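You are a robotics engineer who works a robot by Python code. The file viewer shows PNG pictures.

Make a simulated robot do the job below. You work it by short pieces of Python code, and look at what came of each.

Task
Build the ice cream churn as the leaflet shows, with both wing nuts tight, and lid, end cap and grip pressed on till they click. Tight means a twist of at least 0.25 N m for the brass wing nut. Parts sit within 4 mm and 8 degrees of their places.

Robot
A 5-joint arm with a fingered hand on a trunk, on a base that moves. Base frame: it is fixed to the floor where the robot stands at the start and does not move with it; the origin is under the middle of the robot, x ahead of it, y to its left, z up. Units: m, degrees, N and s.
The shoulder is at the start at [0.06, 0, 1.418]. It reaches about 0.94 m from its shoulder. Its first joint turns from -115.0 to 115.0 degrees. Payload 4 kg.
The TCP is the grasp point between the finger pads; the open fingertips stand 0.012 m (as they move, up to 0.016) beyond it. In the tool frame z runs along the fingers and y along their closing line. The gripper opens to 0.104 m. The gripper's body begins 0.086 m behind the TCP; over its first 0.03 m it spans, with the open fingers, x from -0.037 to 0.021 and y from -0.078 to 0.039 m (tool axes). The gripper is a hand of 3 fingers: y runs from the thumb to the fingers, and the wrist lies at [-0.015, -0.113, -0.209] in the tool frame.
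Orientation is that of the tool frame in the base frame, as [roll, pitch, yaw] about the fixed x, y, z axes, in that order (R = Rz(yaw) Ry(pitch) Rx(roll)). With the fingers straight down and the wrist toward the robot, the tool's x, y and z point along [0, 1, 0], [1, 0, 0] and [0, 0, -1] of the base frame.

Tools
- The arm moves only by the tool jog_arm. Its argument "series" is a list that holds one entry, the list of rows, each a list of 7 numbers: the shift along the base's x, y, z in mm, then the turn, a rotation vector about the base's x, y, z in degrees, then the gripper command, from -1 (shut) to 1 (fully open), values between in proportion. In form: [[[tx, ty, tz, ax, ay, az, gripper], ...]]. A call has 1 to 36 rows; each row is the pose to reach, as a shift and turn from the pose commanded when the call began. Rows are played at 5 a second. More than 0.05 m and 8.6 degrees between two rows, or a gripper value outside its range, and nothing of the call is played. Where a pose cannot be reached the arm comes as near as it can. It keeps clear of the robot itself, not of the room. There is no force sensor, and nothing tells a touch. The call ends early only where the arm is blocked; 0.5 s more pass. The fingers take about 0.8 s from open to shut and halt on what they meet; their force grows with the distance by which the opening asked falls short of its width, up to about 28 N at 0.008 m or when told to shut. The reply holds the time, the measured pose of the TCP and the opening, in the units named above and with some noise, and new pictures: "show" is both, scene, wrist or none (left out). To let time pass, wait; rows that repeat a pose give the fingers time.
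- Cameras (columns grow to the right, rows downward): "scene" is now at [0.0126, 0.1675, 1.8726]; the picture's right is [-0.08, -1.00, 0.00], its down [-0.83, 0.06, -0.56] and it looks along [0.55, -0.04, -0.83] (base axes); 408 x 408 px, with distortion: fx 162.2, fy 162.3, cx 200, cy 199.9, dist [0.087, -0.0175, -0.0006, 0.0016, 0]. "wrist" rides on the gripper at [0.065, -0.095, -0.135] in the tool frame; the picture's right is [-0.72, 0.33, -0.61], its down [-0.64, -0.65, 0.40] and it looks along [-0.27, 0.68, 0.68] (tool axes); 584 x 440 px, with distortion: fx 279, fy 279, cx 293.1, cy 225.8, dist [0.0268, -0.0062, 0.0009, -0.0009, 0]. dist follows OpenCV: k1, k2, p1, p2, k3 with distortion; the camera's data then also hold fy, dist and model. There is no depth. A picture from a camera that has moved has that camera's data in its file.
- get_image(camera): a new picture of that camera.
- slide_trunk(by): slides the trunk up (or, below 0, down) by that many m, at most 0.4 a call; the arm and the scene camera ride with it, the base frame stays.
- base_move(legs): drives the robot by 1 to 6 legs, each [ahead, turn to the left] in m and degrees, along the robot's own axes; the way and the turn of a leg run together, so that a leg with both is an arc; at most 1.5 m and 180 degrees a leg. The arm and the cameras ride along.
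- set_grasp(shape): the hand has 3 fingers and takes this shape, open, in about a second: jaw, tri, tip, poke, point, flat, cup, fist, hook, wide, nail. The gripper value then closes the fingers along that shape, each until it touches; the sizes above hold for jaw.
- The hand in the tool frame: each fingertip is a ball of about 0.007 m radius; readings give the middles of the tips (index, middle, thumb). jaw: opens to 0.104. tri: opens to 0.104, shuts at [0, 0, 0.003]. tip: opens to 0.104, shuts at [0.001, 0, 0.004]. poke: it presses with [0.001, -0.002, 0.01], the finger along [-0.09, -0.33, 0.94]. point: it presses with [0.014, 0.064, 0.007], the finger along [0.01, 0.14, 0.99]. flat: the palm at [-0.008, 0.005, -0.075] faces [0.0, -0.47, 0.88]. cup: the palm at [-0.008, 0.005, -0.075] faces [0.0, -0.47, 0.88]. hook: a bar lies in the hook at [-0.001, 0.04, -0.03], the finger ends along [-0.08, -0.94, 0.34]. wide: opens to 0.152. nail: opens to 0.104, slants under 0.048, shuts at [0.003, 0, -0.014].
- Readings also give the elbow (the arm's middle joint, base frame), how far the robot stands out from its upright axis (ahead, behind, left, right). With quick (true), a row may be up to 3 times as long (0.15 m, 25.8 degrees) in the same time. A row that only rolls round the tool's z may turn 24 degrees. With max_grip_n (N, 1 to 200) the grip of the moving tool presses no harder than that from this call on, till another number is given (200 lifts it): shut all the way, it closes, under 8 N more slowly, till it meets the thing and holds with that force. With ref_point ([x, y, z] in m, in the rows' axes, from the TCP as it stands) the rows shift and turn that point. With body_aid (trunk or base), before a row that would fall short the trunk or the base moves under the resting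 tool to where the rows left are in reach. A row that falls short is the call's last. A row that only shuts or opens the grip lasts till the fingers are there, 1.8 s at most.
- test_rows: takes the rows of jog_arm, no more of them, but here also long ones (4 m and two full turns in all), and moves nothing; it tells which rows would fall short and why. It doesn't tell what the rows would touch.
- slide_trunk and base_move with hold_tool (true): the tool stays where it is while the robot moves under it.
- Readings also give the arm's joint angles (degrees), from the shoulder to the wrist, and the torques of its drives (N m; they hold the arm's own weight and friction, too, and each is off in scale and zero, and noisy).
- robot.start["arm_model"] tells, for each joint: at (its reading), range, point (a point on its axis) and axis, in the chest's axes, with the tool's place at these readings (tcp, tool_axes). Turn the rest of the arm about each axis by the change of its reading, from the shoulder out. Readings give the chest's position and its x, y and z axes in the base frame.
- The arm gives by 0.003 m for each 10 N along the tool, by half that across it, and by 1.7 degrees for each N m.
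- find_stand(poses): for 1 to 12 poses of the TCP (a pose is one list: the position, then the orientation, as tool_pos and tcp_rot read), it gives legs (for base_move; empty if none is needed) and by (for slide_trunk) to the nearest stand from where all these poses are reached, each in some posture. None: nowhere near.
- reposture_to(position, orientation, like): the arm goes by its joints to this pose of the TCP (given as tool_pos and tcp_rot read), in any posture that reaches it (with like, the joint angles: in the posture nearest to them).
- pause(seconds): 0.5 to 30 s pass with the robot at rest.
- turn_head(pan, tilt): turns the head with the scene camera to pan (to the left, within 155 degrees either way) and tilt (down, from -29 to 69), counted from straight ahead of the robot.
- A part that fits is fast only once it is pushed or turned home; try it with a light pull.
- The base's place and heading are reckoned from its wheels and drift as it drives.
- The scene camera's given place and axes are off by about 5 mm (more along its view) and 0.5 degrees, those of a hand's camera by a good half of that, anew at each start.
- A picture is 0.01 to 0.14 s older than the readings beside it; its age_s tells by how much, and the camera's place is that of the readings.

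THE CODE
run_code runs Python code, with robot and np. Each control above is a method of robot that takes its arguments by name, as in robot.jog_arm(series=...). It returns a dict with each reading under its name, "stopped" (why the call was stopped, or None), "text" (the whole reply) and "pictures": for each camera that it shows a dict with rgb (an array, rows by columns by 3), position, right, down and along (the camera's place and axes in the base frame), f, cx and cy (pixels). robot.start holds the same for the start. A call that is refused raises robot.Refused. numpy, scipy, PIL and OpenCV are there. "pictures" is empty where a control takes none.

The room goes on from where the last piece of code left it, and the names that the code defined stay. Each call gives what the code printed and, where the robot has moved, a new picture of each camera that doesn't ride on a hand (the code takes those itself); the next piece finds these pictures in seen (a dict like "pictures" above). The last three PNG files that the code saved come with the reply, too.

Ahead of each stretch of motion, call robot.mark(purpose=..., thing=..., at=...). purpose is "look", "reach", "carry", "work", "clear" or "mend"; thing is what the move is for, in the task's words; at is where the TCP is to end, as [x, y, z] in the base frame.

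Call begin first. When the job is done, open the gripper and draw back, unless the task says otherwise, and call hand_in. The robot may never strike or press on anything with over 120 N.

Request:
begin()

```text
The code runs in /workdir/runs/start0.
clock: 0.0
tool_pos: [0.3438, 0.0274, 0.9559]
tcp_rot: [151.7, -2.7, 90.8]
width: 0.1036
shape: jaw
fingertips: [[0.0064, 0.0578, 0.0032], [-0.0114, 0.0595, 0.0034], [0.0, -0.0584, 0.0023]]
joint angles: [-2.1, 96.5, 0.0, 133.4, 0.0, -115.2, 3.1]
joint torques: [0.39, -11.2, 0.64, 3.86, 0.04, -0.8, -0.05]
elbow: [0.3929, 0.0092, 1.3436]
trunk travel left (down, up): [-0.931, 0.059]
robot x, y, heading: [-0.0019, 0.0007, 0.0]
stands out: [0.465, 0.286, 0.326, 0.326]
chest position: [0.0006, 0.0017, 1.4183]
chest axes: [[1.0, 0.0, 0.0], [0.0, 1.0, -0.0001], [0.0, 0.0001, 1.0]]
head pan, tilt: [-4.3, 56.2]
at 0 s; pictures: scene
```

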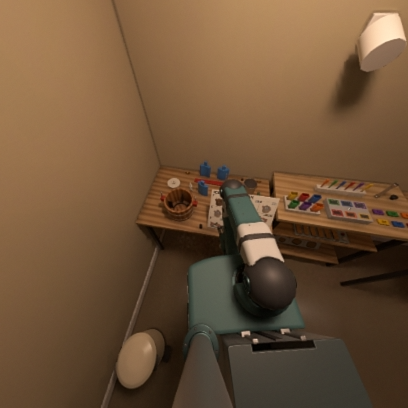

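```python
import numpy as np, cv2, json
from PIL import Image
print({k:v for k,v in robot.start.items() if k not in ('pictures',)})
s=robot.get_image(camera='scene'); w=robot.get_image(camera='wrist')
print(s['text']); print(w['text'])
ps=s['pictures']['scene']; pw=w['pictures']['wrist']
print({k:v for k,v in ps.items() if k!='rgb'}); print({k:v for k,v in pw.items() if k!='rgb'})
Image.fromarray(ps['rgb']).crop((120,140,300,260)).resize((1440,960),Image.BICUBIC).save('s0.png')
Image.fromarray(pw['rgb']).resize((1168,880),Image.BICUBIC).save('w0.png')
```

```text
{'stopped': None, 'text': 'clock: 0.0\ntool_pos: [0.3438, 0.0274, 0.9559]\ntcp_rot: [151.7, -2.7, 90.8]\nwidth: 0.1036\nshape: jaw\nfingertips: [[0.0064, 0.0578, 0.0032], [-0.0114, 0.0595, 0.0034], [0.0, -0.0584, 0.0023]]\njoint angles: [-2.1, 96.5, 0.0, 133.4, 0.0, -115.2, 3.1]\njoint torques: [0.39, -11.2, 0.64, 3.86, 0.04, -0.8, -0.05]\nelbow: [0.3929, 0.0092, 1.3436]\ntrunk travel left (down, up): [-0.931, 0.059]\nrobot x, y, heading: [-0.0019, 0.0007, 0.0]\nstands out: [0.465, 0.286, 0.326, 0.326]\nchest position: [0.0006, 0.0017, 1.4183]\nchest axes: [[1.0, 0.0, 0.0], [0.0, 1.0, -0.0001], [0.0, 0.0001, 1.0]]\nhead pan, tilt: [-4.3, 56.2]', 'clock': 0.0, 'tool_pos': [0.3438, 0.0274, 0.9559], 'tcp_rot': [151.7, -2.7, 90.8], 'width': 0.1036, 'shape': 'jaw', 'fingertips': [[0.0064, 0.0578, 0.0032], [-0.0114, 0.0595, 0.0034], [0.0, -0.0584, 0.0023]], 'joint angles': [-2.1, 96.5, 0.0, 133.4, 0.0, -115.2, 3.1], 'joint torques': [0.39, -11.2, 0.64, 3.86, 0.04, -0.8, -0.05], 'elbow': [0.3929, 0.0092, 1.3436], 'trunk travel left (down, up)': [-0.931, 0.059], 'robot x, y, heading': [-0.0019, 0.0007, 0.0], 'stands out': [0.465, 0.286, 0.326, 0.326], 'chest position': [0.0006, 0.0017, 1.4183], 'chest axes': [[1.0, 0.0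, 0.0], [0.0, 1.0, -0.0001], [0.0, 0.0001, 1.0]], 'head pan, tilt': [-4.3, 56.2], 'arm_model': {'at': [-2.14, 96.54, 0.0, 133.39, 0.0, -115.17, 3.1], 'range': [[-112.0, 112.0], [-18.0, 155.0], [0.0, 0.0], [2.0, 147.0], [0.0, 0.0], [-115.0, 115.0], [-172.0, 172.0]], 'point': [[0.06, -0.0001, -0.0999], [0.06, -0.0001, 0.0001], [0.161, 0.0037, -0.0115], [0.3926, 0.0123, -0.0757], [0.3299, 0.01, -0.1774], [0.1455, 0.0031, -0.3326], [0.209, 0.0055, -0.3619]], 'axis': [[0.0, 0.0001, -1.0], [-0.0373, 0.9993, 0.0001], [0.0, 0.0, 0.0], [-0.0373, 0.9993, 0.0001], [0.0, 0.0, 0.0], [-0.0373, 0.9993, 0.0001], [0.9074, 0.0339, -0.4188]], 'slides': [False, False, False, False, False, False, False], 'tcp': [0.3441, 0.0275, -0.4624], 'tool_axes': [[-0.0147, 0.9987, 0.0491], [0.8815, -0.0103, 0.4721], [0.472, 0.0502, -0.8802]]}}
taken
taken
{'position': array([0.0126, 0.1675, 1.8726]), 'right': array([-7.560e-02, -9.971e-01,  1.000e-04]), 'down': array([-0.8288,  0.0628, -0.556 ]), 'along': array([ 0.5544, -0.0421, -0.8312]), 'f': 162.2, 'cx': 200.0, 'cy': 199.9, 'fy': 162.3, 'dist': array([ 0.087 , -0.0175, -0.0006,  0.0016,  0.    ]), 'model': 'radial', 'age_s': 0.035}
{'position': array([0.1973, 0.0861, 1.034 ]), 'right': array([ 0.0092, -0.7524,  0.6587]), 'down': array([-0.3746, -0.6133, -0.6953]), 'along': array([ 0.9271, -0.2404, -0.2876]), 'f': 279.0, 'cx': 293.1, 'cy': 225.8, 'fy': 279.0, 'dist': array([ 0.0268, -0.0062,  0.0009, -0.0009,  0.    ]), 'model': 'radial', 'age_s': 0.034}
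at 0 s; pictures: s0.png, w0.png
```

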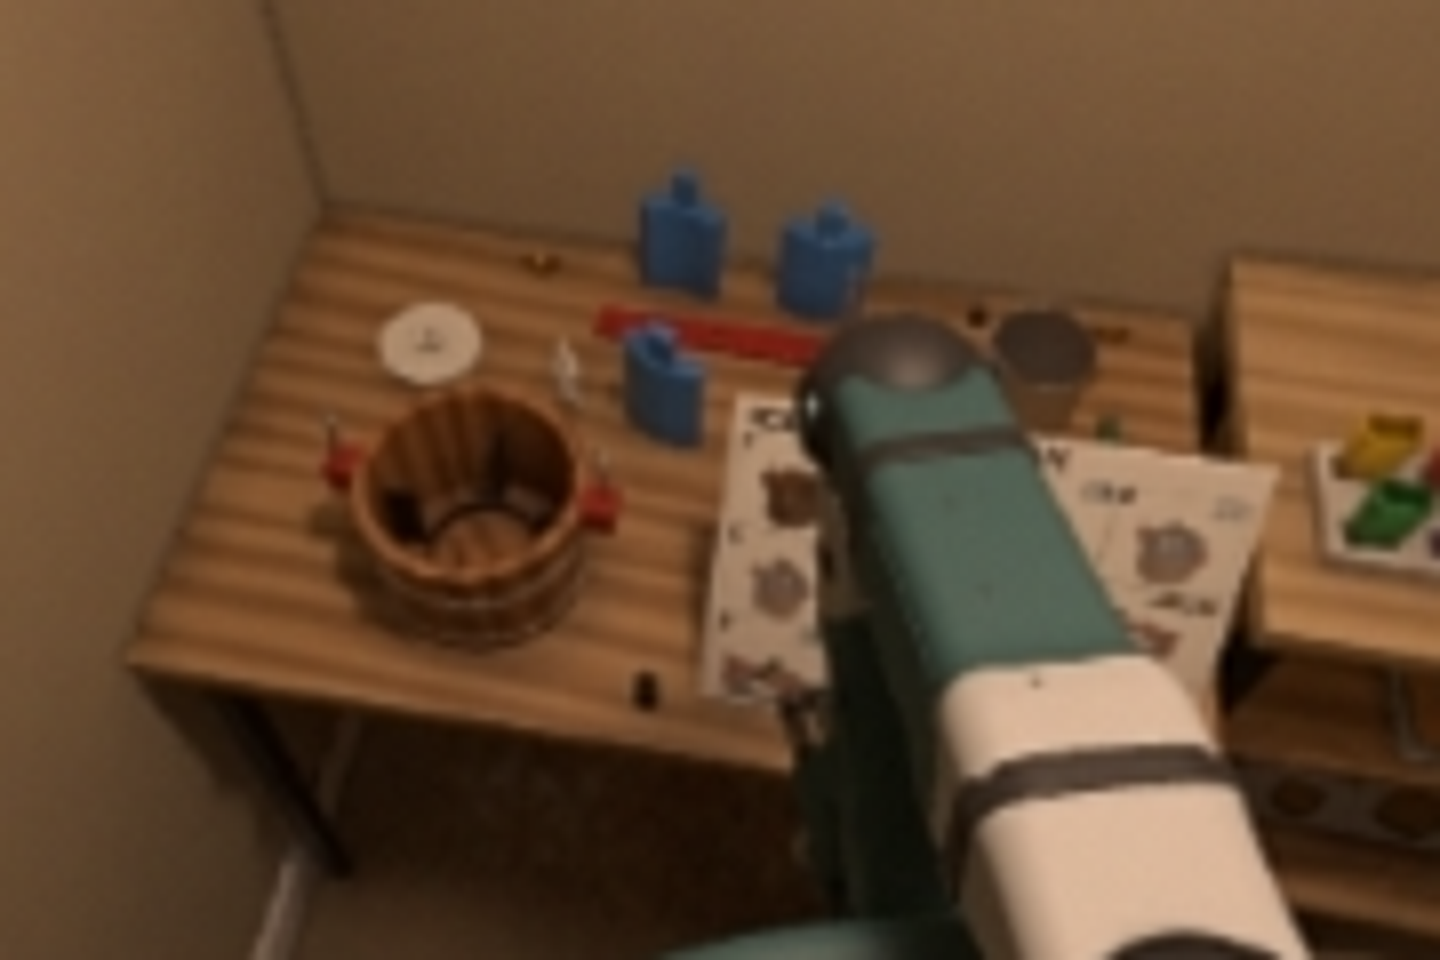

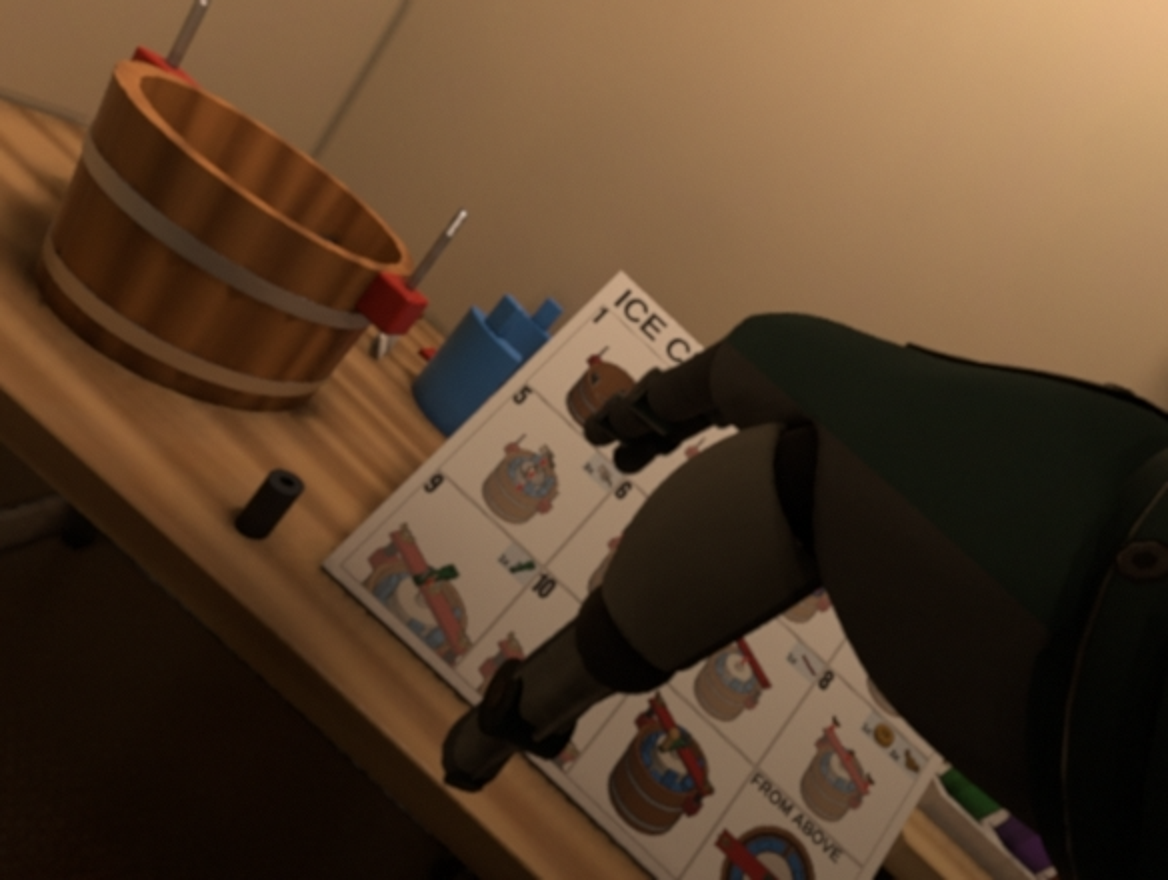

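```python
from scipy.spatial.transform import Rotation as Rot
from scipy.optimize import least_squares
np.set_printoptions(precision=4,suppress=True,linewidth=150)
def Kof(p): return np.array([[p['f'],0,p['cx']],[0,p.get('fy',p['f']),p['cy']],[0,0,1.]])
def Rc(p):
    M=np.array([p['right'],p['down'],p['along']],float).T
    u,_,vt=np.linalg.svd(M); return u@vt
def ray(p,uv):
    n=cv2.undistortPointsIter(np.array(uv,float).reshape(1,1,2),Kof(p),np.array(p['dist'],float),None,None,(3,50,1e-9)).ravel()
    d=Rc(p)@np.array([n[0],n[1],1]); return np.array(p['position'],float),d/np.linalg.norm(d)
def proj(p,X):
    X=np.atleast_2d(np.array(X,float)); c=(X-p['position'])@Rc(p)
    uv,_=cv2.projectPoints(c.reshape(-1,1,3),np.zeros(3),np.zeros(3),Kof(p),np.array(p['dist'],float))
    return uv.reshape(-1,2).squeeze()
def onz(p,uv,z):
    o,d=ray(p,uv); return o+d*(z-o[2])/d[2]
def tri(*obs):
    A=np.zeros((3,3));b=np.zeros(3);rs=[]
    for p,uv in obs:
        o,d=ray(p,uv);M=np.eye(3)-np.outer(d,d);A+=M;b+=M@o;rs.append((o,M))
    X=np.linalg.solve(A,b); return X,np.array([np.linalg.norm(M@(X-o)) for o,M in rs])
def snap(cam,n=6):
    ps=[robot.get_image(camera=cam)['pictures'][cam] for i in range(n)]
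    p=dict(ps[-1]); p['rgb']=np.mean([q['rgb'].astype(np.float32) for q in ps],0)
    for k in('position','right','down','along'): p[k]=np.mean([q[k] for q in ps],0)
    return p
def show(p,name,box=None,sc=2,gam=0.75,pts=None,grid=None):
    im=p['rgb'] if isinstance(p,dict) else p
    im=(255*(np.clip(im,0,255)/255.)**gam).astype(np.uint8)
    if box is None: box=(0,0,im.shape[1],im.shape[0])
    x0,y0,x1,y1=[int(v) for v in box]
    I=Image.fromarray(im).crop((x0,y0,x1,y1)).resize((int((x1-x0)*sc),int((y1-y0)*sc)),Image.BICUBIC)
    a=np.array(I)
    f=lambda u,v:(int(round((u-x0+.5)*sc-.5)),int(round((v-y0+.5)*sc-.5)))
    if grid:
        for u in range(-(-x0//grid)*grid,x1,grid):
            X=f(u,0)[0]; cv2.line(a,(X,0),(X,10),(255,255,0),1); cv2.putText(a,str(u),(X-12,22),0,0.4,(255,255,0),1)
            for v in range(-(-y0//grid)*grid,y1,grid): cv2.circle(a,f(u,v),1,(0,255,255),-1)
        for v in range(-(-y0//grid)*grid,y1,grid):
            Y=f(0,v)[1]; cv2.line(a,(0,Y),(10,Y),(255,255,0),1); cv2.putText(a,str(v),(12,Y+4),0,0.4,(255,255,0),1)
    if pts is not None:
        for q in np.atleast_2d(pts):
            if np.all(np.abs(q)<5000): cv2.circle(a,f(*q),2,(0,255,0),-1)
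    Image.fromarray(a).save(name)
S0=snap('scene',12); W0=snap('wrist',8)
def sp(x,y): return (120+(x+.5)/8-.5,140+(y+.5)/8-.5)
def wp(x,y): return ((x+.5)/2-.5,(y+.5)/2-.5)
for n,a,b in [('leafTL',(738,395),(622,270)),('leafBL',(702,693),(322,568)),('grip top',(646,682),(285,482)),('studR',(605,455),(462,212)),('studL',(330,418),(203,0)),('lugR',(600,500),(400,297))]:
    print(n,tri((S0,sp(*a)),(W0,wp(*b))))
show(S0,'s0.png',(120,140,300,260),8,grid=10)
show(W0,'w0.png',(150,120,480,440),3.5)
am=robot.start['arm_model']
AT=np.array(am['at']);PT=np.array(am['point']);AX=np.array(am['axis']);J=[0,1,3,5,6]
RNG=np.array(am['range'])
T0=np.array(am['tcp']);R0=np.array(am['tool_axes']).T
u,_,vt=np.linalg.svd(R0);R0=u@vt
print(R0,Rot.from_euler('xyz',robot.start['tcp_rot'],degrees=True).as_matrix())
print('roll axis in tool',R0.T@AX[6],'pt',R0.T@(PT[6]-T0),R0.T@(PT[5]-T0))
```

```text
leafTL (array([0.658 , 0.0441, 1.0258]), array([0.0034, 0.0034]))
leafBL (array([0.519 , 0.0778, 0.753 ]), array([0.0036, 0.0036]))
grip top (array([0.5129, 0.1294, 0.7979]), array([0.0023, 0.0023]))
studR (array([0.6369, 0.1575, 0.9798]), array([0.0052, 0.0052]))
studL (array([0.7043, 0.3926, 0.9615]), array([0.0057, 0.0057]))
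lugR (array([0.6465, 0.1615, 0.8973]), array([0.0032, 0.0032]))
[[-0.0147  0.8815  0.472 ]
 [ 0.9987 -0.0103  0.0502]
 [ 0.0491  0.4721 -0.8802]] [[-0.0139  0.8807  0.4735]
 [ 0.9988 -0.01    0.0481]
 [ 0.0471  0.4736 -0.8795]]
roll axis in tool [-0.      0.6018  0.7986] pt [-0.0151 -0.0714 -0.1533] [-0.0151 -0.1135 -0.2092]
at 0 s; pictures: s0.png, w0.png
```

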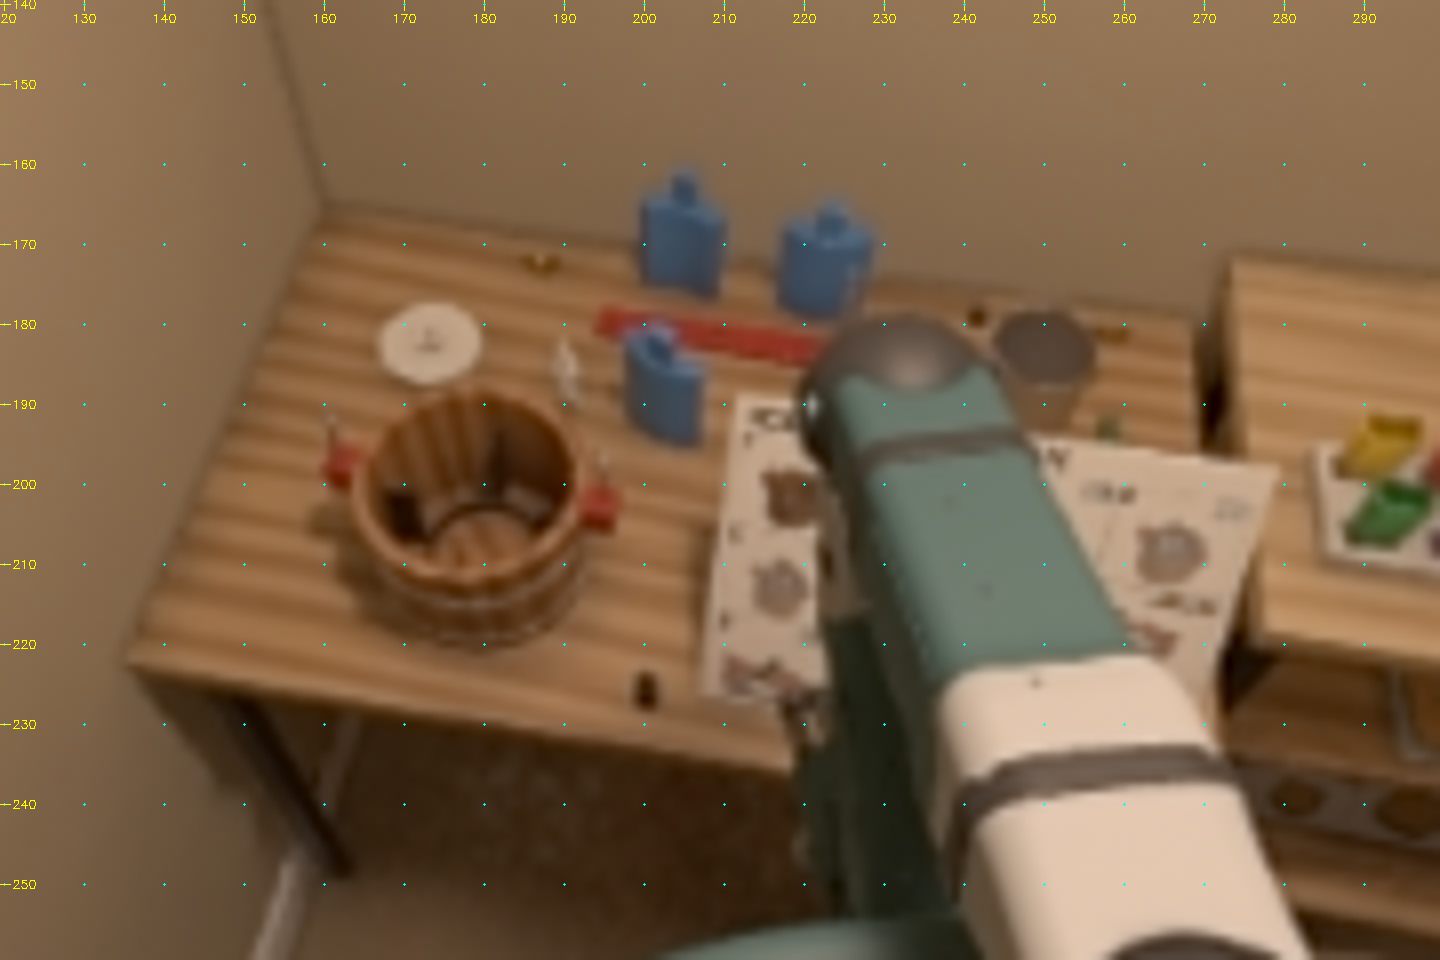

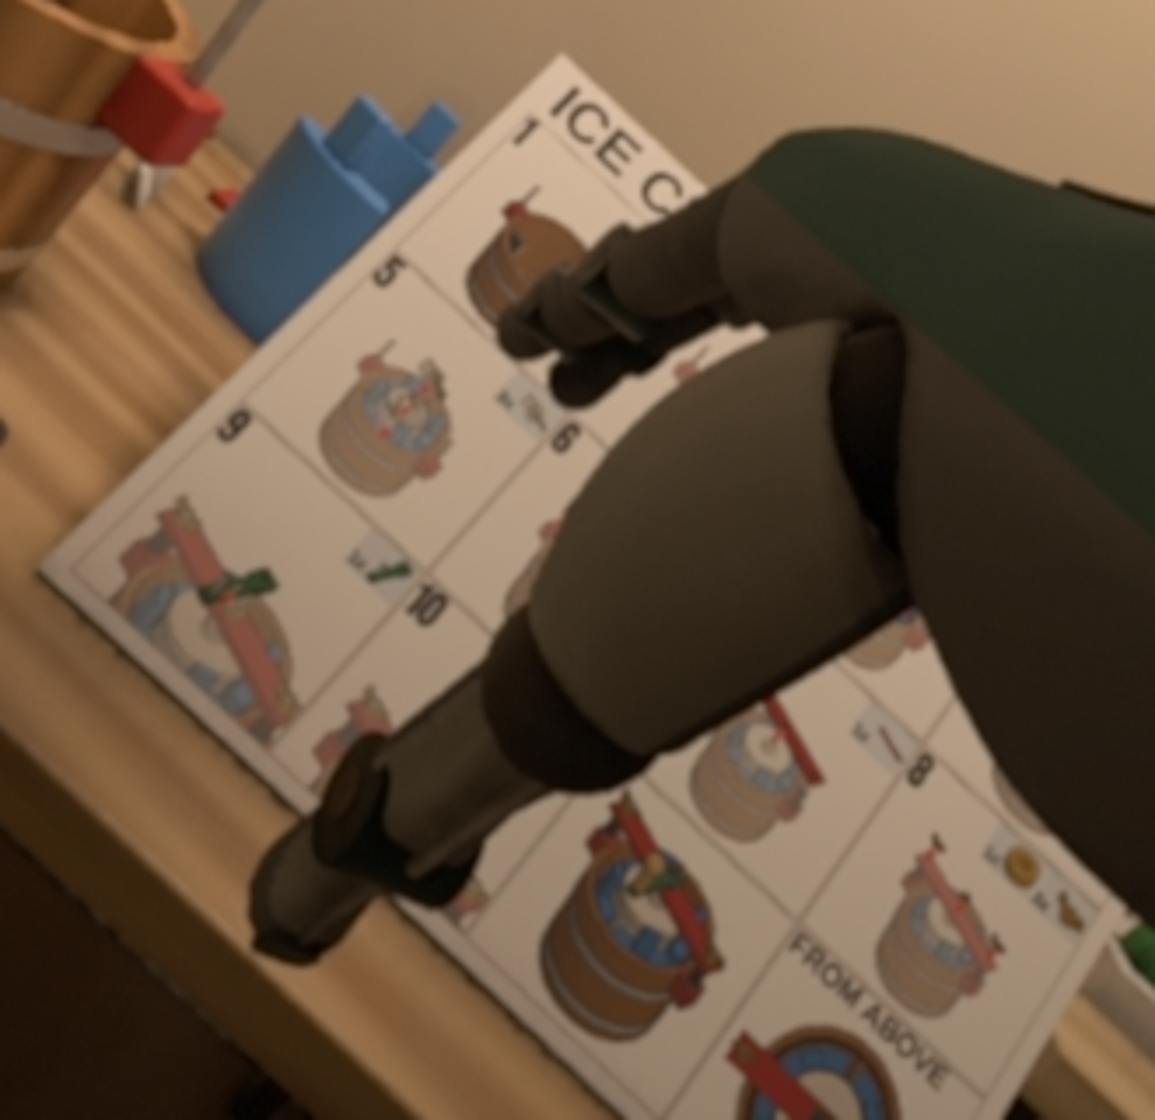

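```python
AXn=AX/np.maximum(np.linalg.norm(AX,axis=1,keepdims=True),1e-9)
def fk_chest(q5,full=False):
    R=np.eye(3);t=np.zeros(3);pts=[]
    for j,q in zip(J,q5):
        pts.append(R@PT[j]+t)
        Rj=Rot.from_rotvec(AXn[j]*np.radians(q-AT[j])).as_matrix()
        t=R@(PT[j]-Rj@PT[j])+t; R=R@Rj
    if full: return R@T0+t,R@R0,np.array(pts)
    return R@T0+t,R@R0
ST={}
def upd(r):
    for k in ('tool_pos','tcp_rot','width','joint angles','joint torques','chest position','chest axes','robot x, y, heading','fingertips','clock','shape'):
        if k in r: ST[k]=r[k]
    ST['p']=np.array(ST['tool_pos']);ST['R']=Rot.from_euler('xyz',ST['tcp_rot'],degrees=True).as_matrix()
    ST['q']=np.array(ST['joint angles'])[J];ST['C']=np.array(ST['chest position']);ST['CR']=np.array(ST['chest axes']).T
    return r
upd(robot.start)
def fk(q,C=None,CR=None,full=False):
    C=ST['C'] if C is None else C; CR=ST['CR'] if CR is None else CR
    o=fk_chest(q,full)
    if full: return CR@o[0]+C,CR@o[1],o[2]@CR.T+C
    return CR@o[0]+C,CR@o[1]
print(fk(ST['q'],full=True))
CAMP=ST['R'].T@(W0['position']-ST['p']);CAMR=ST['R'].T@Rc(W0);print(CAMP,CAMR.T)
def wcam(p,R):
    d=dict(W0);M=R@CAMR;d.update(position=p+R@CAMP,right=M[:,0],down=M[:,1],along=M[:,2]);return d
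ZT=0.752
LBL=np.array([0.519,0.078,0.753]);LTL=np.array([0.658,0.044,1.026]);LTR=onz(S0,(279.5,198),1.026);print('TR',LTR,np.linalg.norm(LTR-LTL),np.linalg.norm(LTL-LBL))
for n,uv,z in [('tableFL',(135.5,222),ZT),('tableBL',(160,165),ZT),('tableBR',(268.5,180),ZT),('tableF',(218,236),ZT),('bucket',(177.7,200.2),0.905),('lid',(173.3,182.3),0.76),('nut1',(187,172.5),0.76),('dasher',(190.3,187),0.77),('pack1',(202.5,192.5),ZT),('pack2',(205,175),ZT),('pack3',(222,177),ZT),('barL',(194.5,179.5),0.76),('cap',(241.7,179),0.76),('can',(250,183),0.87),('nut2',(258,181),0.76),('crank',(258,193),0.77),('grip',(200.2,227),ZT)]:
    print(n,onz(S0,uv,z))
hm=np.zeros((440,584),np.uint8)
cv2.fillPoly(hm,[np.array([(290,215),(325,184),(375,155),(455,170),(584,195),(584,440),(528,440),(465,375),(410,295),(330,347),(285,380),(235,398),(220,375),(255,328),(300,293),(312,240)])],255)
```

```text
(array([0.345 , 0.029 , 0.9562]), array([[-0.014 ,  0.881 ,  0.4729],
       [ 0.9987, -0.0109,  0.0498],
       [ 0.049 ,  0.473 , -0.8797]]), array([[0.0606, 0.0016, 1.3184],
       [0.0606, 0.0016, 1.4184],
       [0.3933, 0.0138, 1.3428],
       [0.1463, 0.0047, 1.0858],
       [0.2098, 0.0071, 1.0566]]))
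[ 0.0644 -0.0926 -0.1352] [[-0.7206  0.3276 -0.6111]
 [-0.6401 -0.6531  0.4046]
 [-0.2666  0.6828  0.6803]]
TR [ 0.554  -0.3676  1.026 ] 0.42448030406374215 0.30823043328003813
tableFL [0.5971 0.6103 0.752 ]
tableBL [1.1912 0.4639 0.752 ]
tableBR [ 0.9259 -0.512   0.752 ]
tableF [0.4385 0.0052 0.752 ]
bucket [0.6675 0.2779 0.905 ]
lid [0.9597 0.3332 0.76  ]
nut1 [1.0684 0.2083 0.76  ]
dasher [0.8878 0.185  0.77  ]
pack1 [0.8345 0.0836 0.752 ]
pack2 [1.0323 0.0438 0.752 ]
pack3 [ 0.9957 -0.1087  0.752 ]
barL [0.9784 0.1438 0.76  ]
cap [ 0.9508 -0.2779  0.76  ]
can [ 0.8116 -0.2895  0.87  ]
nut2 [ 0.9159 -0.4141  0.76  ]
crank [ 0.7803 -0.3742  0.77  ]
grip [0.5175 0.1277 0.752 ]
at 0 s; pictures: none, as the robot has not moved
```

```python
Lu=(LTR-LTL)/np.linalg.norm(LTR-LTL);Lv=(LTL-LBL);Lv-=Lu*(Lv@Lu);Lv/=np.linalg.norm(Lv);Ln=np.cross(Lu,Lv);print(Lu,Lv,Ln)
LG=np.array([LBL+Lu*a+Lv*b for a in np.linspace(0.01,0.41,9) for b in np.linspace(0.01,0.29,7)])
free=(hm==0).astype(np.uint8);free[:2]=0;free[-2:]=0;free[:,:2]=0;free[:,-2:]=0
DT=cv2.distanceTransform(free,cv2.DIST_L2,5)-cv2.distanceTransform(1-free,cv2.DIST_L2,5)
def vis(p,R,X):
    c=(X-(p+R@CAMP))@(R@CAMR);z=np.maximum(c[:,2],1e-3);u=279*c[:,0]/z+293;v=279*c[:,1]/z+226
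    uc=np.clip(u,0,583);vc=np.clip(v,0,439)
    return DT[vc.astype(int),uc.astype(int)]-np.hypot(u-uc,v-vc),z
HP=np.array([[0.006,0.059,0.003],[-0.011,0.059,0.004],[0,-0.06,0.002],[0,0.07,-0.05],[0,-0.07,-0.05],[0.065,-0.095,-0.135],[0,0.04,-0.1],[-0.015,-0.113,-0.209]])
from scipy.optimize import differential_evolution
def cost(q,G=LG,wq=0.0004):
    p,R,pts=fk(q,full=True);d,z=vis(p,R,G)
    P=np.vstack([HP@R.T+p,pts[2:]])
    cl=(P-LBL)@Ln; above=(P-LBL)@Lv-0.31
    cl=np.maximum(cl,above)
    cp=p+R@CAMP; V=G-cp; r=np.linalg.norm(V,axis=1); cosn=np.abs(V@Ln)/r
    res=z/np.sqrt(np.maximum(cosn,.05))*np.sqrt(z/r)
    return np.mean(np.clip(6-d,0,None))*0.05+res.mean()*3+res.max()+20*np.clip(0.07-cl,0,None).sum()+20*np.clip(0.83-P[:,2],0,None).sum()+wq*np.abs(q-ST['q']).sum()+20*np.clip(0.22-P[:,0],0,None)[:7].sum()
bnds=[tuple(RNG[j]+[3,-3]) for j in J]
for seed in range(3):
    r=differential_evolution(cost,bnds,seed=seed,maxiter=60,popsize=15,tol=1e-3,polish=False)
    p,R,pts=fk(r.x,full=True);d,z=vis(p,R,LG);print(r.fun,r.x,p,Rot.from_matrix(R).as_euler('xyz',degrees=True),'cam',p+R@CAMP,(d>0).mean(),z.min(),z.max())
```

```text
[-0.2449 -0.9695  0.    ] [ 0.4501 -0.1137  0.8857] [-0.8587  0.2169  0.4642]
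1.2512515979804841 [ 15.4456  57.1326 132.3705 -60.3695 -53.7448] [ 0.4847 -0.1359  1.0411] [-179.0049   38.7221  115.2744] cam [ 0.3451 -0.0516  1.1076] 0.9523809523809523 0.24903349873702674 0.30418502857027924
1.2523627169605138 [ 15.4402  58.0015 132.145  -61.366  -53.6485] [ 0.4841 -0.1356  1.0377] [-179.4116   38.8948  114.9644] cam [ 0.3442 -0.0512  1.1032] 0.9206349206349206 0.24669616286049612 0.3037224377893484
1.251465921653136 [ 15.3359  57.2613 132.2321 -60.3255 -53.8674] [ 0.4853 -0.1352  1.0403] [-178.8919   38.7716  115.5322] cam [ 0.3455 -0.0513  1.1068] 0.9365079365079365 0.24908103141369564 0.3031499577312953
at 0 s; pictures: none, as the robot has not moved
```

```python
def rows_from(poses,grips,p0=None,R0_=None):
    p0=CMD['p'] if p0 is None else p0; R0_=CMD['R'] if R0_ is None else R0_
    if np.isscalar(grips): grips=[grips]*len(poses)
    return [[*map(float,np.round((p-p0)*1000,2)),*map(float,np.round(np.degrees(Rot.from_matrix(R@R0_.T).as_rotvec()),3)),float(g)] for (p,R),g in zip(poses,grips)]
CMD={'p':ST['p'].copy(),'R':ST['R'].copy(),'g':1.0}
def qpath(q0,q1,dp=0.035,da=7.0):
    q0=np.array(q0,float);q1=np.array(q1,float)
    for n in range(1,80):
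        s=np.linspace(0,1,n+1); s=0.5*s+0.5*(3*s**2-2*s**3)
        P=[fk(q0+(q1-q0)*t) for t in s]
        if all(np.linalg.norm(a[0]-b[0])<dp and np.degrees(Rot.from_matrix(a[1]@b[1].T).magnitude())<da for a,b in zip(P,P[1:])): return P[1:]
qL=np.array([15.4,57.2,132.3,-60.4,-53.8])
P=qpath(ST['q'],qL);print(len(P))
for p,R in P:
    Q=HP@R.T+p;print(p,((Q-LBL)@Ln).min().round(3))
rows=rows_from(P,1.0)
print(robot.test_rows(series=[rows])['text'])
```

```text
10
[0.3579 0.0214 0.9559] 0.182
[0.3749 0.0101 0.9569] 0.166
[ 0.3942 -0.0048  0.9601] 0.147
[ 0.4142 -0.0229  0.9663] 0.128
[ 0.4332 -0.0434  0.9757] 0.11
[ 0.45   -0.0651  0.988 ] 0.096
[ 0.4636 -0.0867  1.0021] 0.085
[ 0.4739 -0.1066  1.0168] 0.077
[ 0.4809 -0.1234  1.0303] 0.073
[ 0.4851 -0.1356  1.0408] 0.071
every row is in reach
fingertips at the last pose, as now bent (base frame): [[0.537, -0.109, 1.034], [0.544, -0.121, 1.043], [0.432, -0.161, 1.04]]
at 0 s; pictures: scene
```

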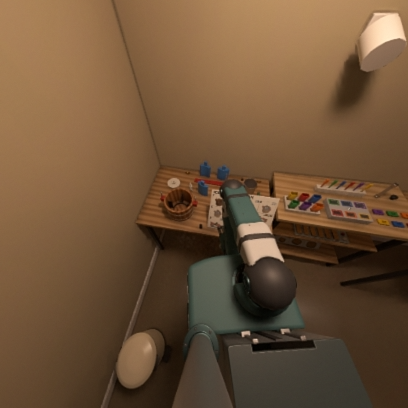

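```python
LOG=[]
def jog(poses,grips=None,**kw):
    if grips is None: grips=CMD['g']
    if np.isscalar(grips): grips=[grips]*len(poses)
    for i in range(0,len(poses),36):
        rows=rows_from(poses[i:i+36],grips[i:i+36])
        r=upd(robot.jog_arm(series=[rows],**kw))
        p,R=poses[i:i+36][-1];CMD.update(p=p.copy(),R=R.copy(),g=grips[i:i+36][-1])
        LOG.append(r['text'])
        e=ST['p']-p;er=np.degrees(Rot.from_matrix(ST['R']@R.T).as_rotvec())
        print('t',r.get('clock'),'stop',r['stopped'],'pos',ST['p'],'err mm',(e*1000).round(1),'deg',er.round(1),'w',ST['width'],'q',ST['q'],'tq',np.array(ST['joint torques'])[J],'chest',ST['C'])
        if r['stopped']: print(r['text']); break
    return r
robot.mark(purpose='look',thing='leaflet',at=list(map(float,P[-1][0])))
r=jog(P,1.0);print(r['text'])
W1=snap('wrist',12);S1=snap('scene',12)
show(W1,'w1.png',sc=2)
def rect(p,O,U,V,w,h,res):
    xs=np.arange(0,w,res);ys=np.arange(0,h,res)
    X=O+xs[None,:,None]*U+ys[:,None,None]*V
    uv=proj(p,X.reshape(-1,3)).reshape(len(ys),len(xs),2).astype(np.float32)
    return cv2.remap(p['rgb'].astype(np.float32),uv[...,0],uv[...,1],cv2.INTER_CUBIC)
im=rect(W1,LTL-0.02*Lu+0.02*Lv,Lu,-Lv,0.47,0.35,0.0003)
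show(im,'leaf.png',sc=1,gam=0.7)
```

```text
t 2.5 stop None pos [ 0.4864 -0.1363  1.0408] err mm [ 1.3 -0.7 -0. ] deg [0.2 0.3 0. ] w 0.1038 q [ 15.2  56.9 131.8 -59.3 -53.7] tq [  0.95 -14.08  -0.59  -0.68  -0.02] chest [0.0006 0.0017 1.4183]
clock: 2.5
tool_pos: [0.4864, -0.1363, 1.0408]
tcp_rot: [-178.8, 38.5, 115.5]
width: 0.1038
shape: jaw
fingertips: [[0.0064, 0.0578, 0.0032], [-0.0114, 0.0595, 0.0034], [0.0, -0.0584, 0.0023]]
joint angles: [15.2, 56.9, 0.0, 131.8, 0.0, -59.3, -53.7]
joint torques: [0.95, -14.08, 0.65, -0.59, 0.0, -0.68, -0.02]
elbow: [0.3551, -0.0794, 1.5748]
joints allow a turn about the tool's z of: [0.0, 0.0]
trunk travel left (down, up): [-0.931, 0.059]
robot x, y, heading: [-0.0019, 0.0007, 0.0]
stands out: [0.56, 0.286, 0.326, 0.326]
chest position: [0.0006, 0.0017, 1.4183]
chest axes: [[1.0, 0.0, 0.0], [0.0, 1.0, -0.0001], [0.0, 0.0001, 1.0]]
head pan, tilt: [-4.3, 56.2]
at 2 s; pictures: scene, w1.png, leaf.png
```

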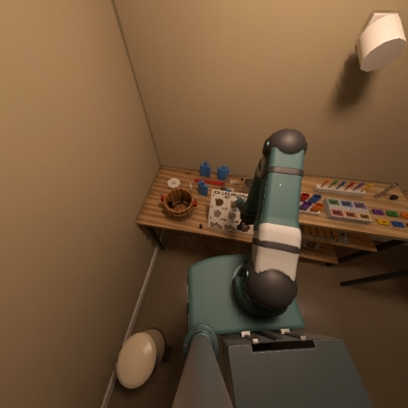

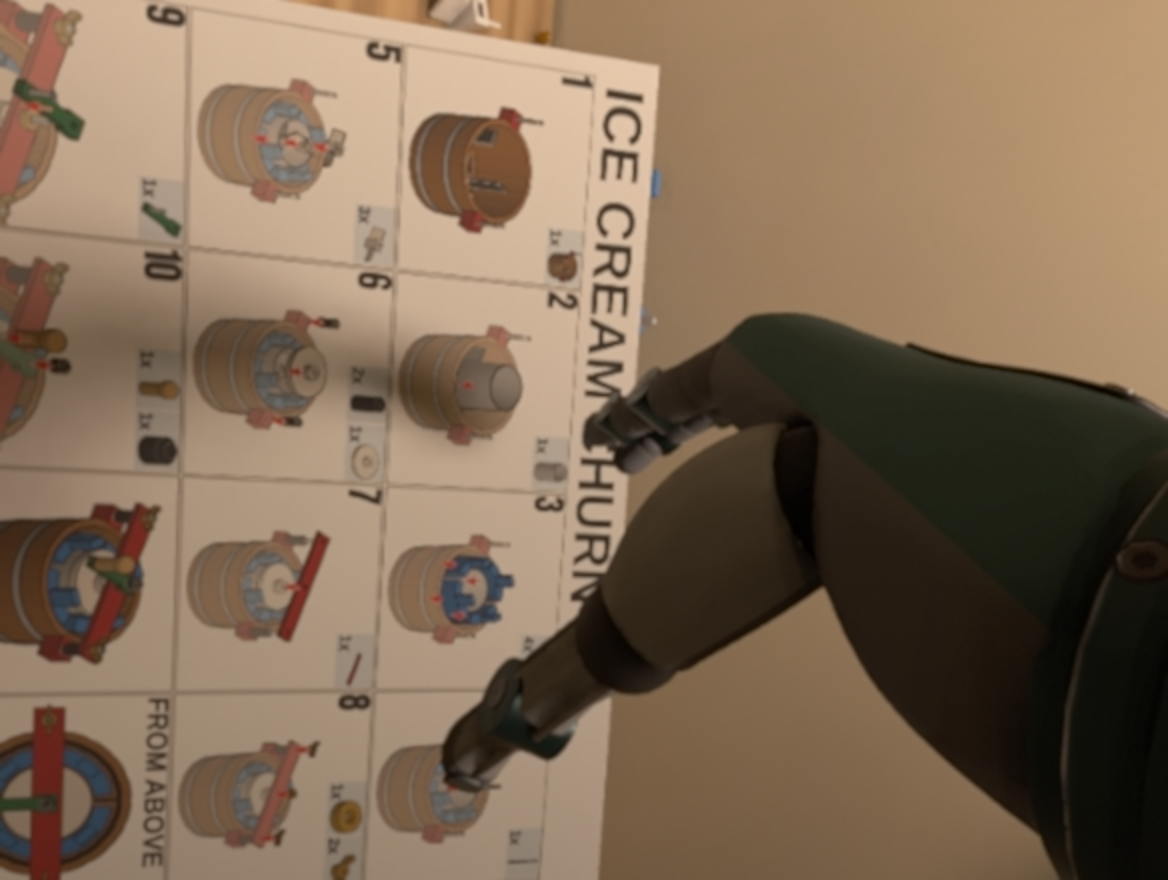

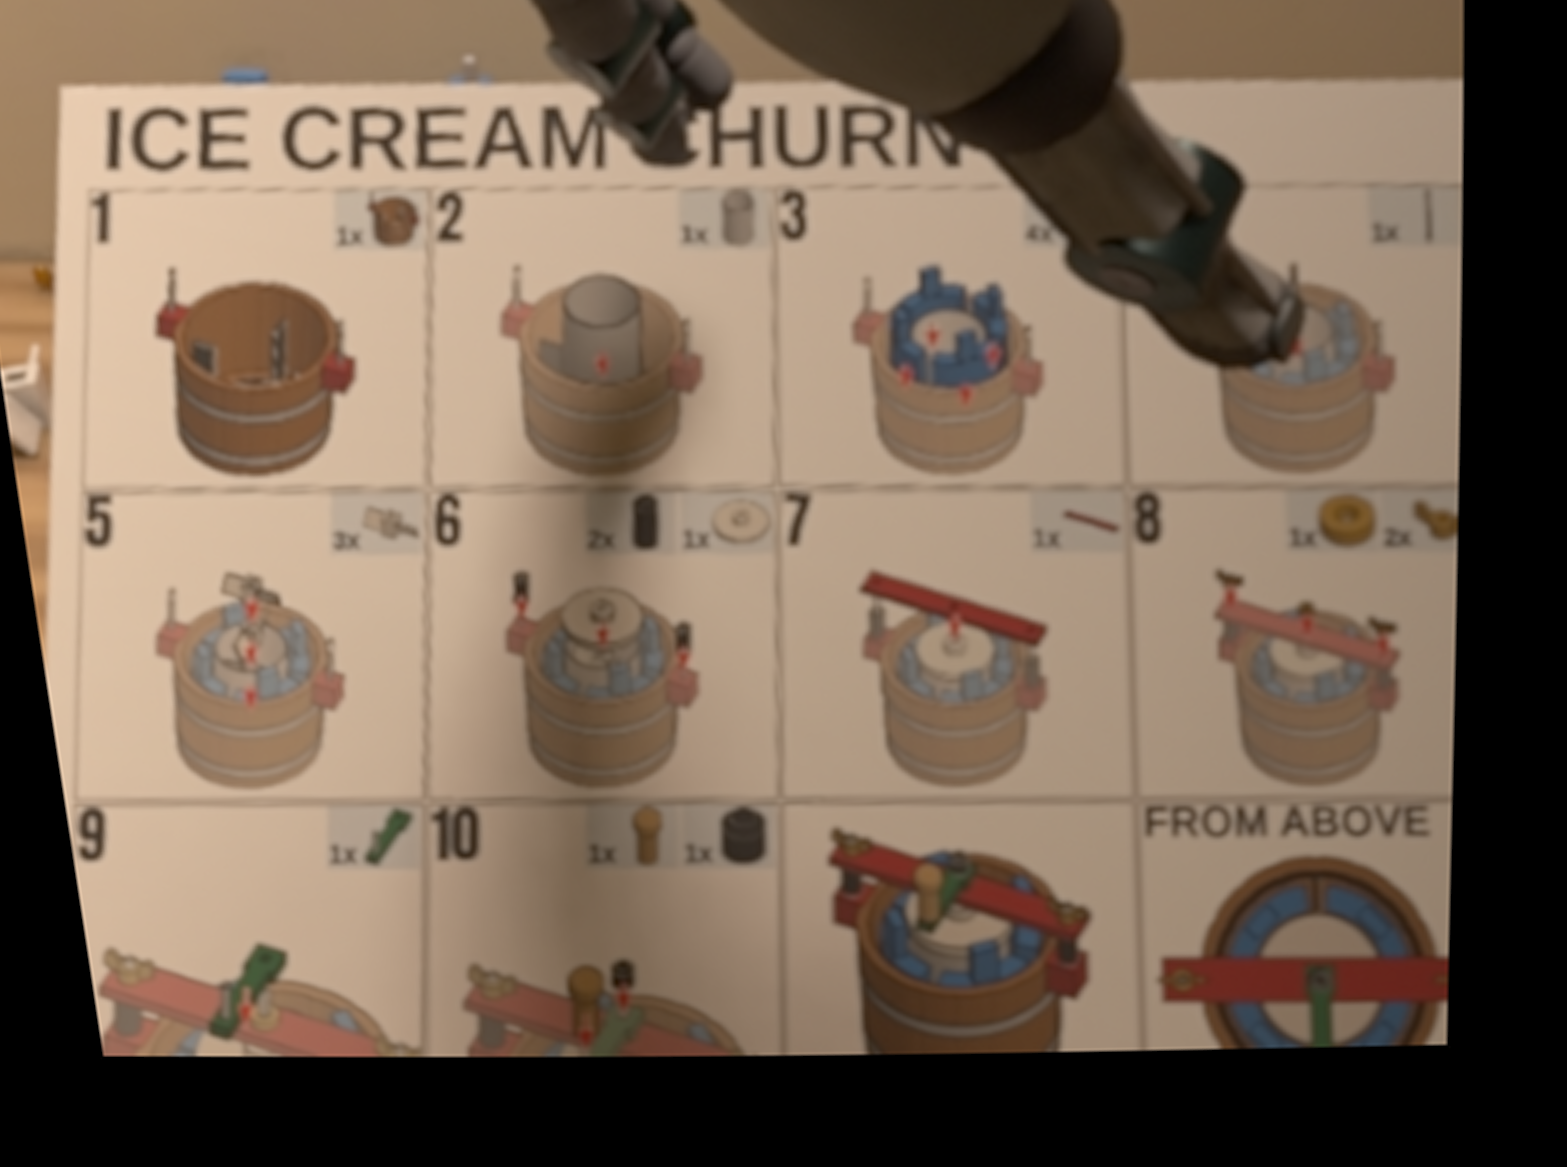

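```python
W1=snap('wrist',30)
def sharp(im,s=1.0,a=1.2):
    im=im.astype(np.float32);return im+a*(im-cv2.GaussianBlur(im,(0,0),s))
W1s=dict(W1);W1s['rgb']=sharp(W1['rgb'],1.2,1.5)
show(rect(W1s,LTL-0.0*Lu-0.03*Lv,Lu,-Lv,0.22,0.19,0.00015),'l1.png',sc=1,gam=0.7)
show(rect(W1s,LTL+0.21*Lu-0.03*Lv,Lu,-Lv,0.22,0.19,0.00015),'l2.png',sc=1,gam=0.7)
W0s=dict(W0);W0s['rgb']=sharp(W0['rgb'],1.2,1.5)
a=rect(W1s,LTL-0.0*Lu-0.21*Lv,Lu,-Lv,0.43,0.10,0.00027);b=rect(W0s,LTL-0.0*Lu-0.21*Lv,Lu,-Lv,0.43,0.11,0.00027)
show(np.vstack([a,b]),'l3.png',sc=1,gam=0.7)
```

```text
at 2 s; pictures: l1.png, l2.png, l3.png
```

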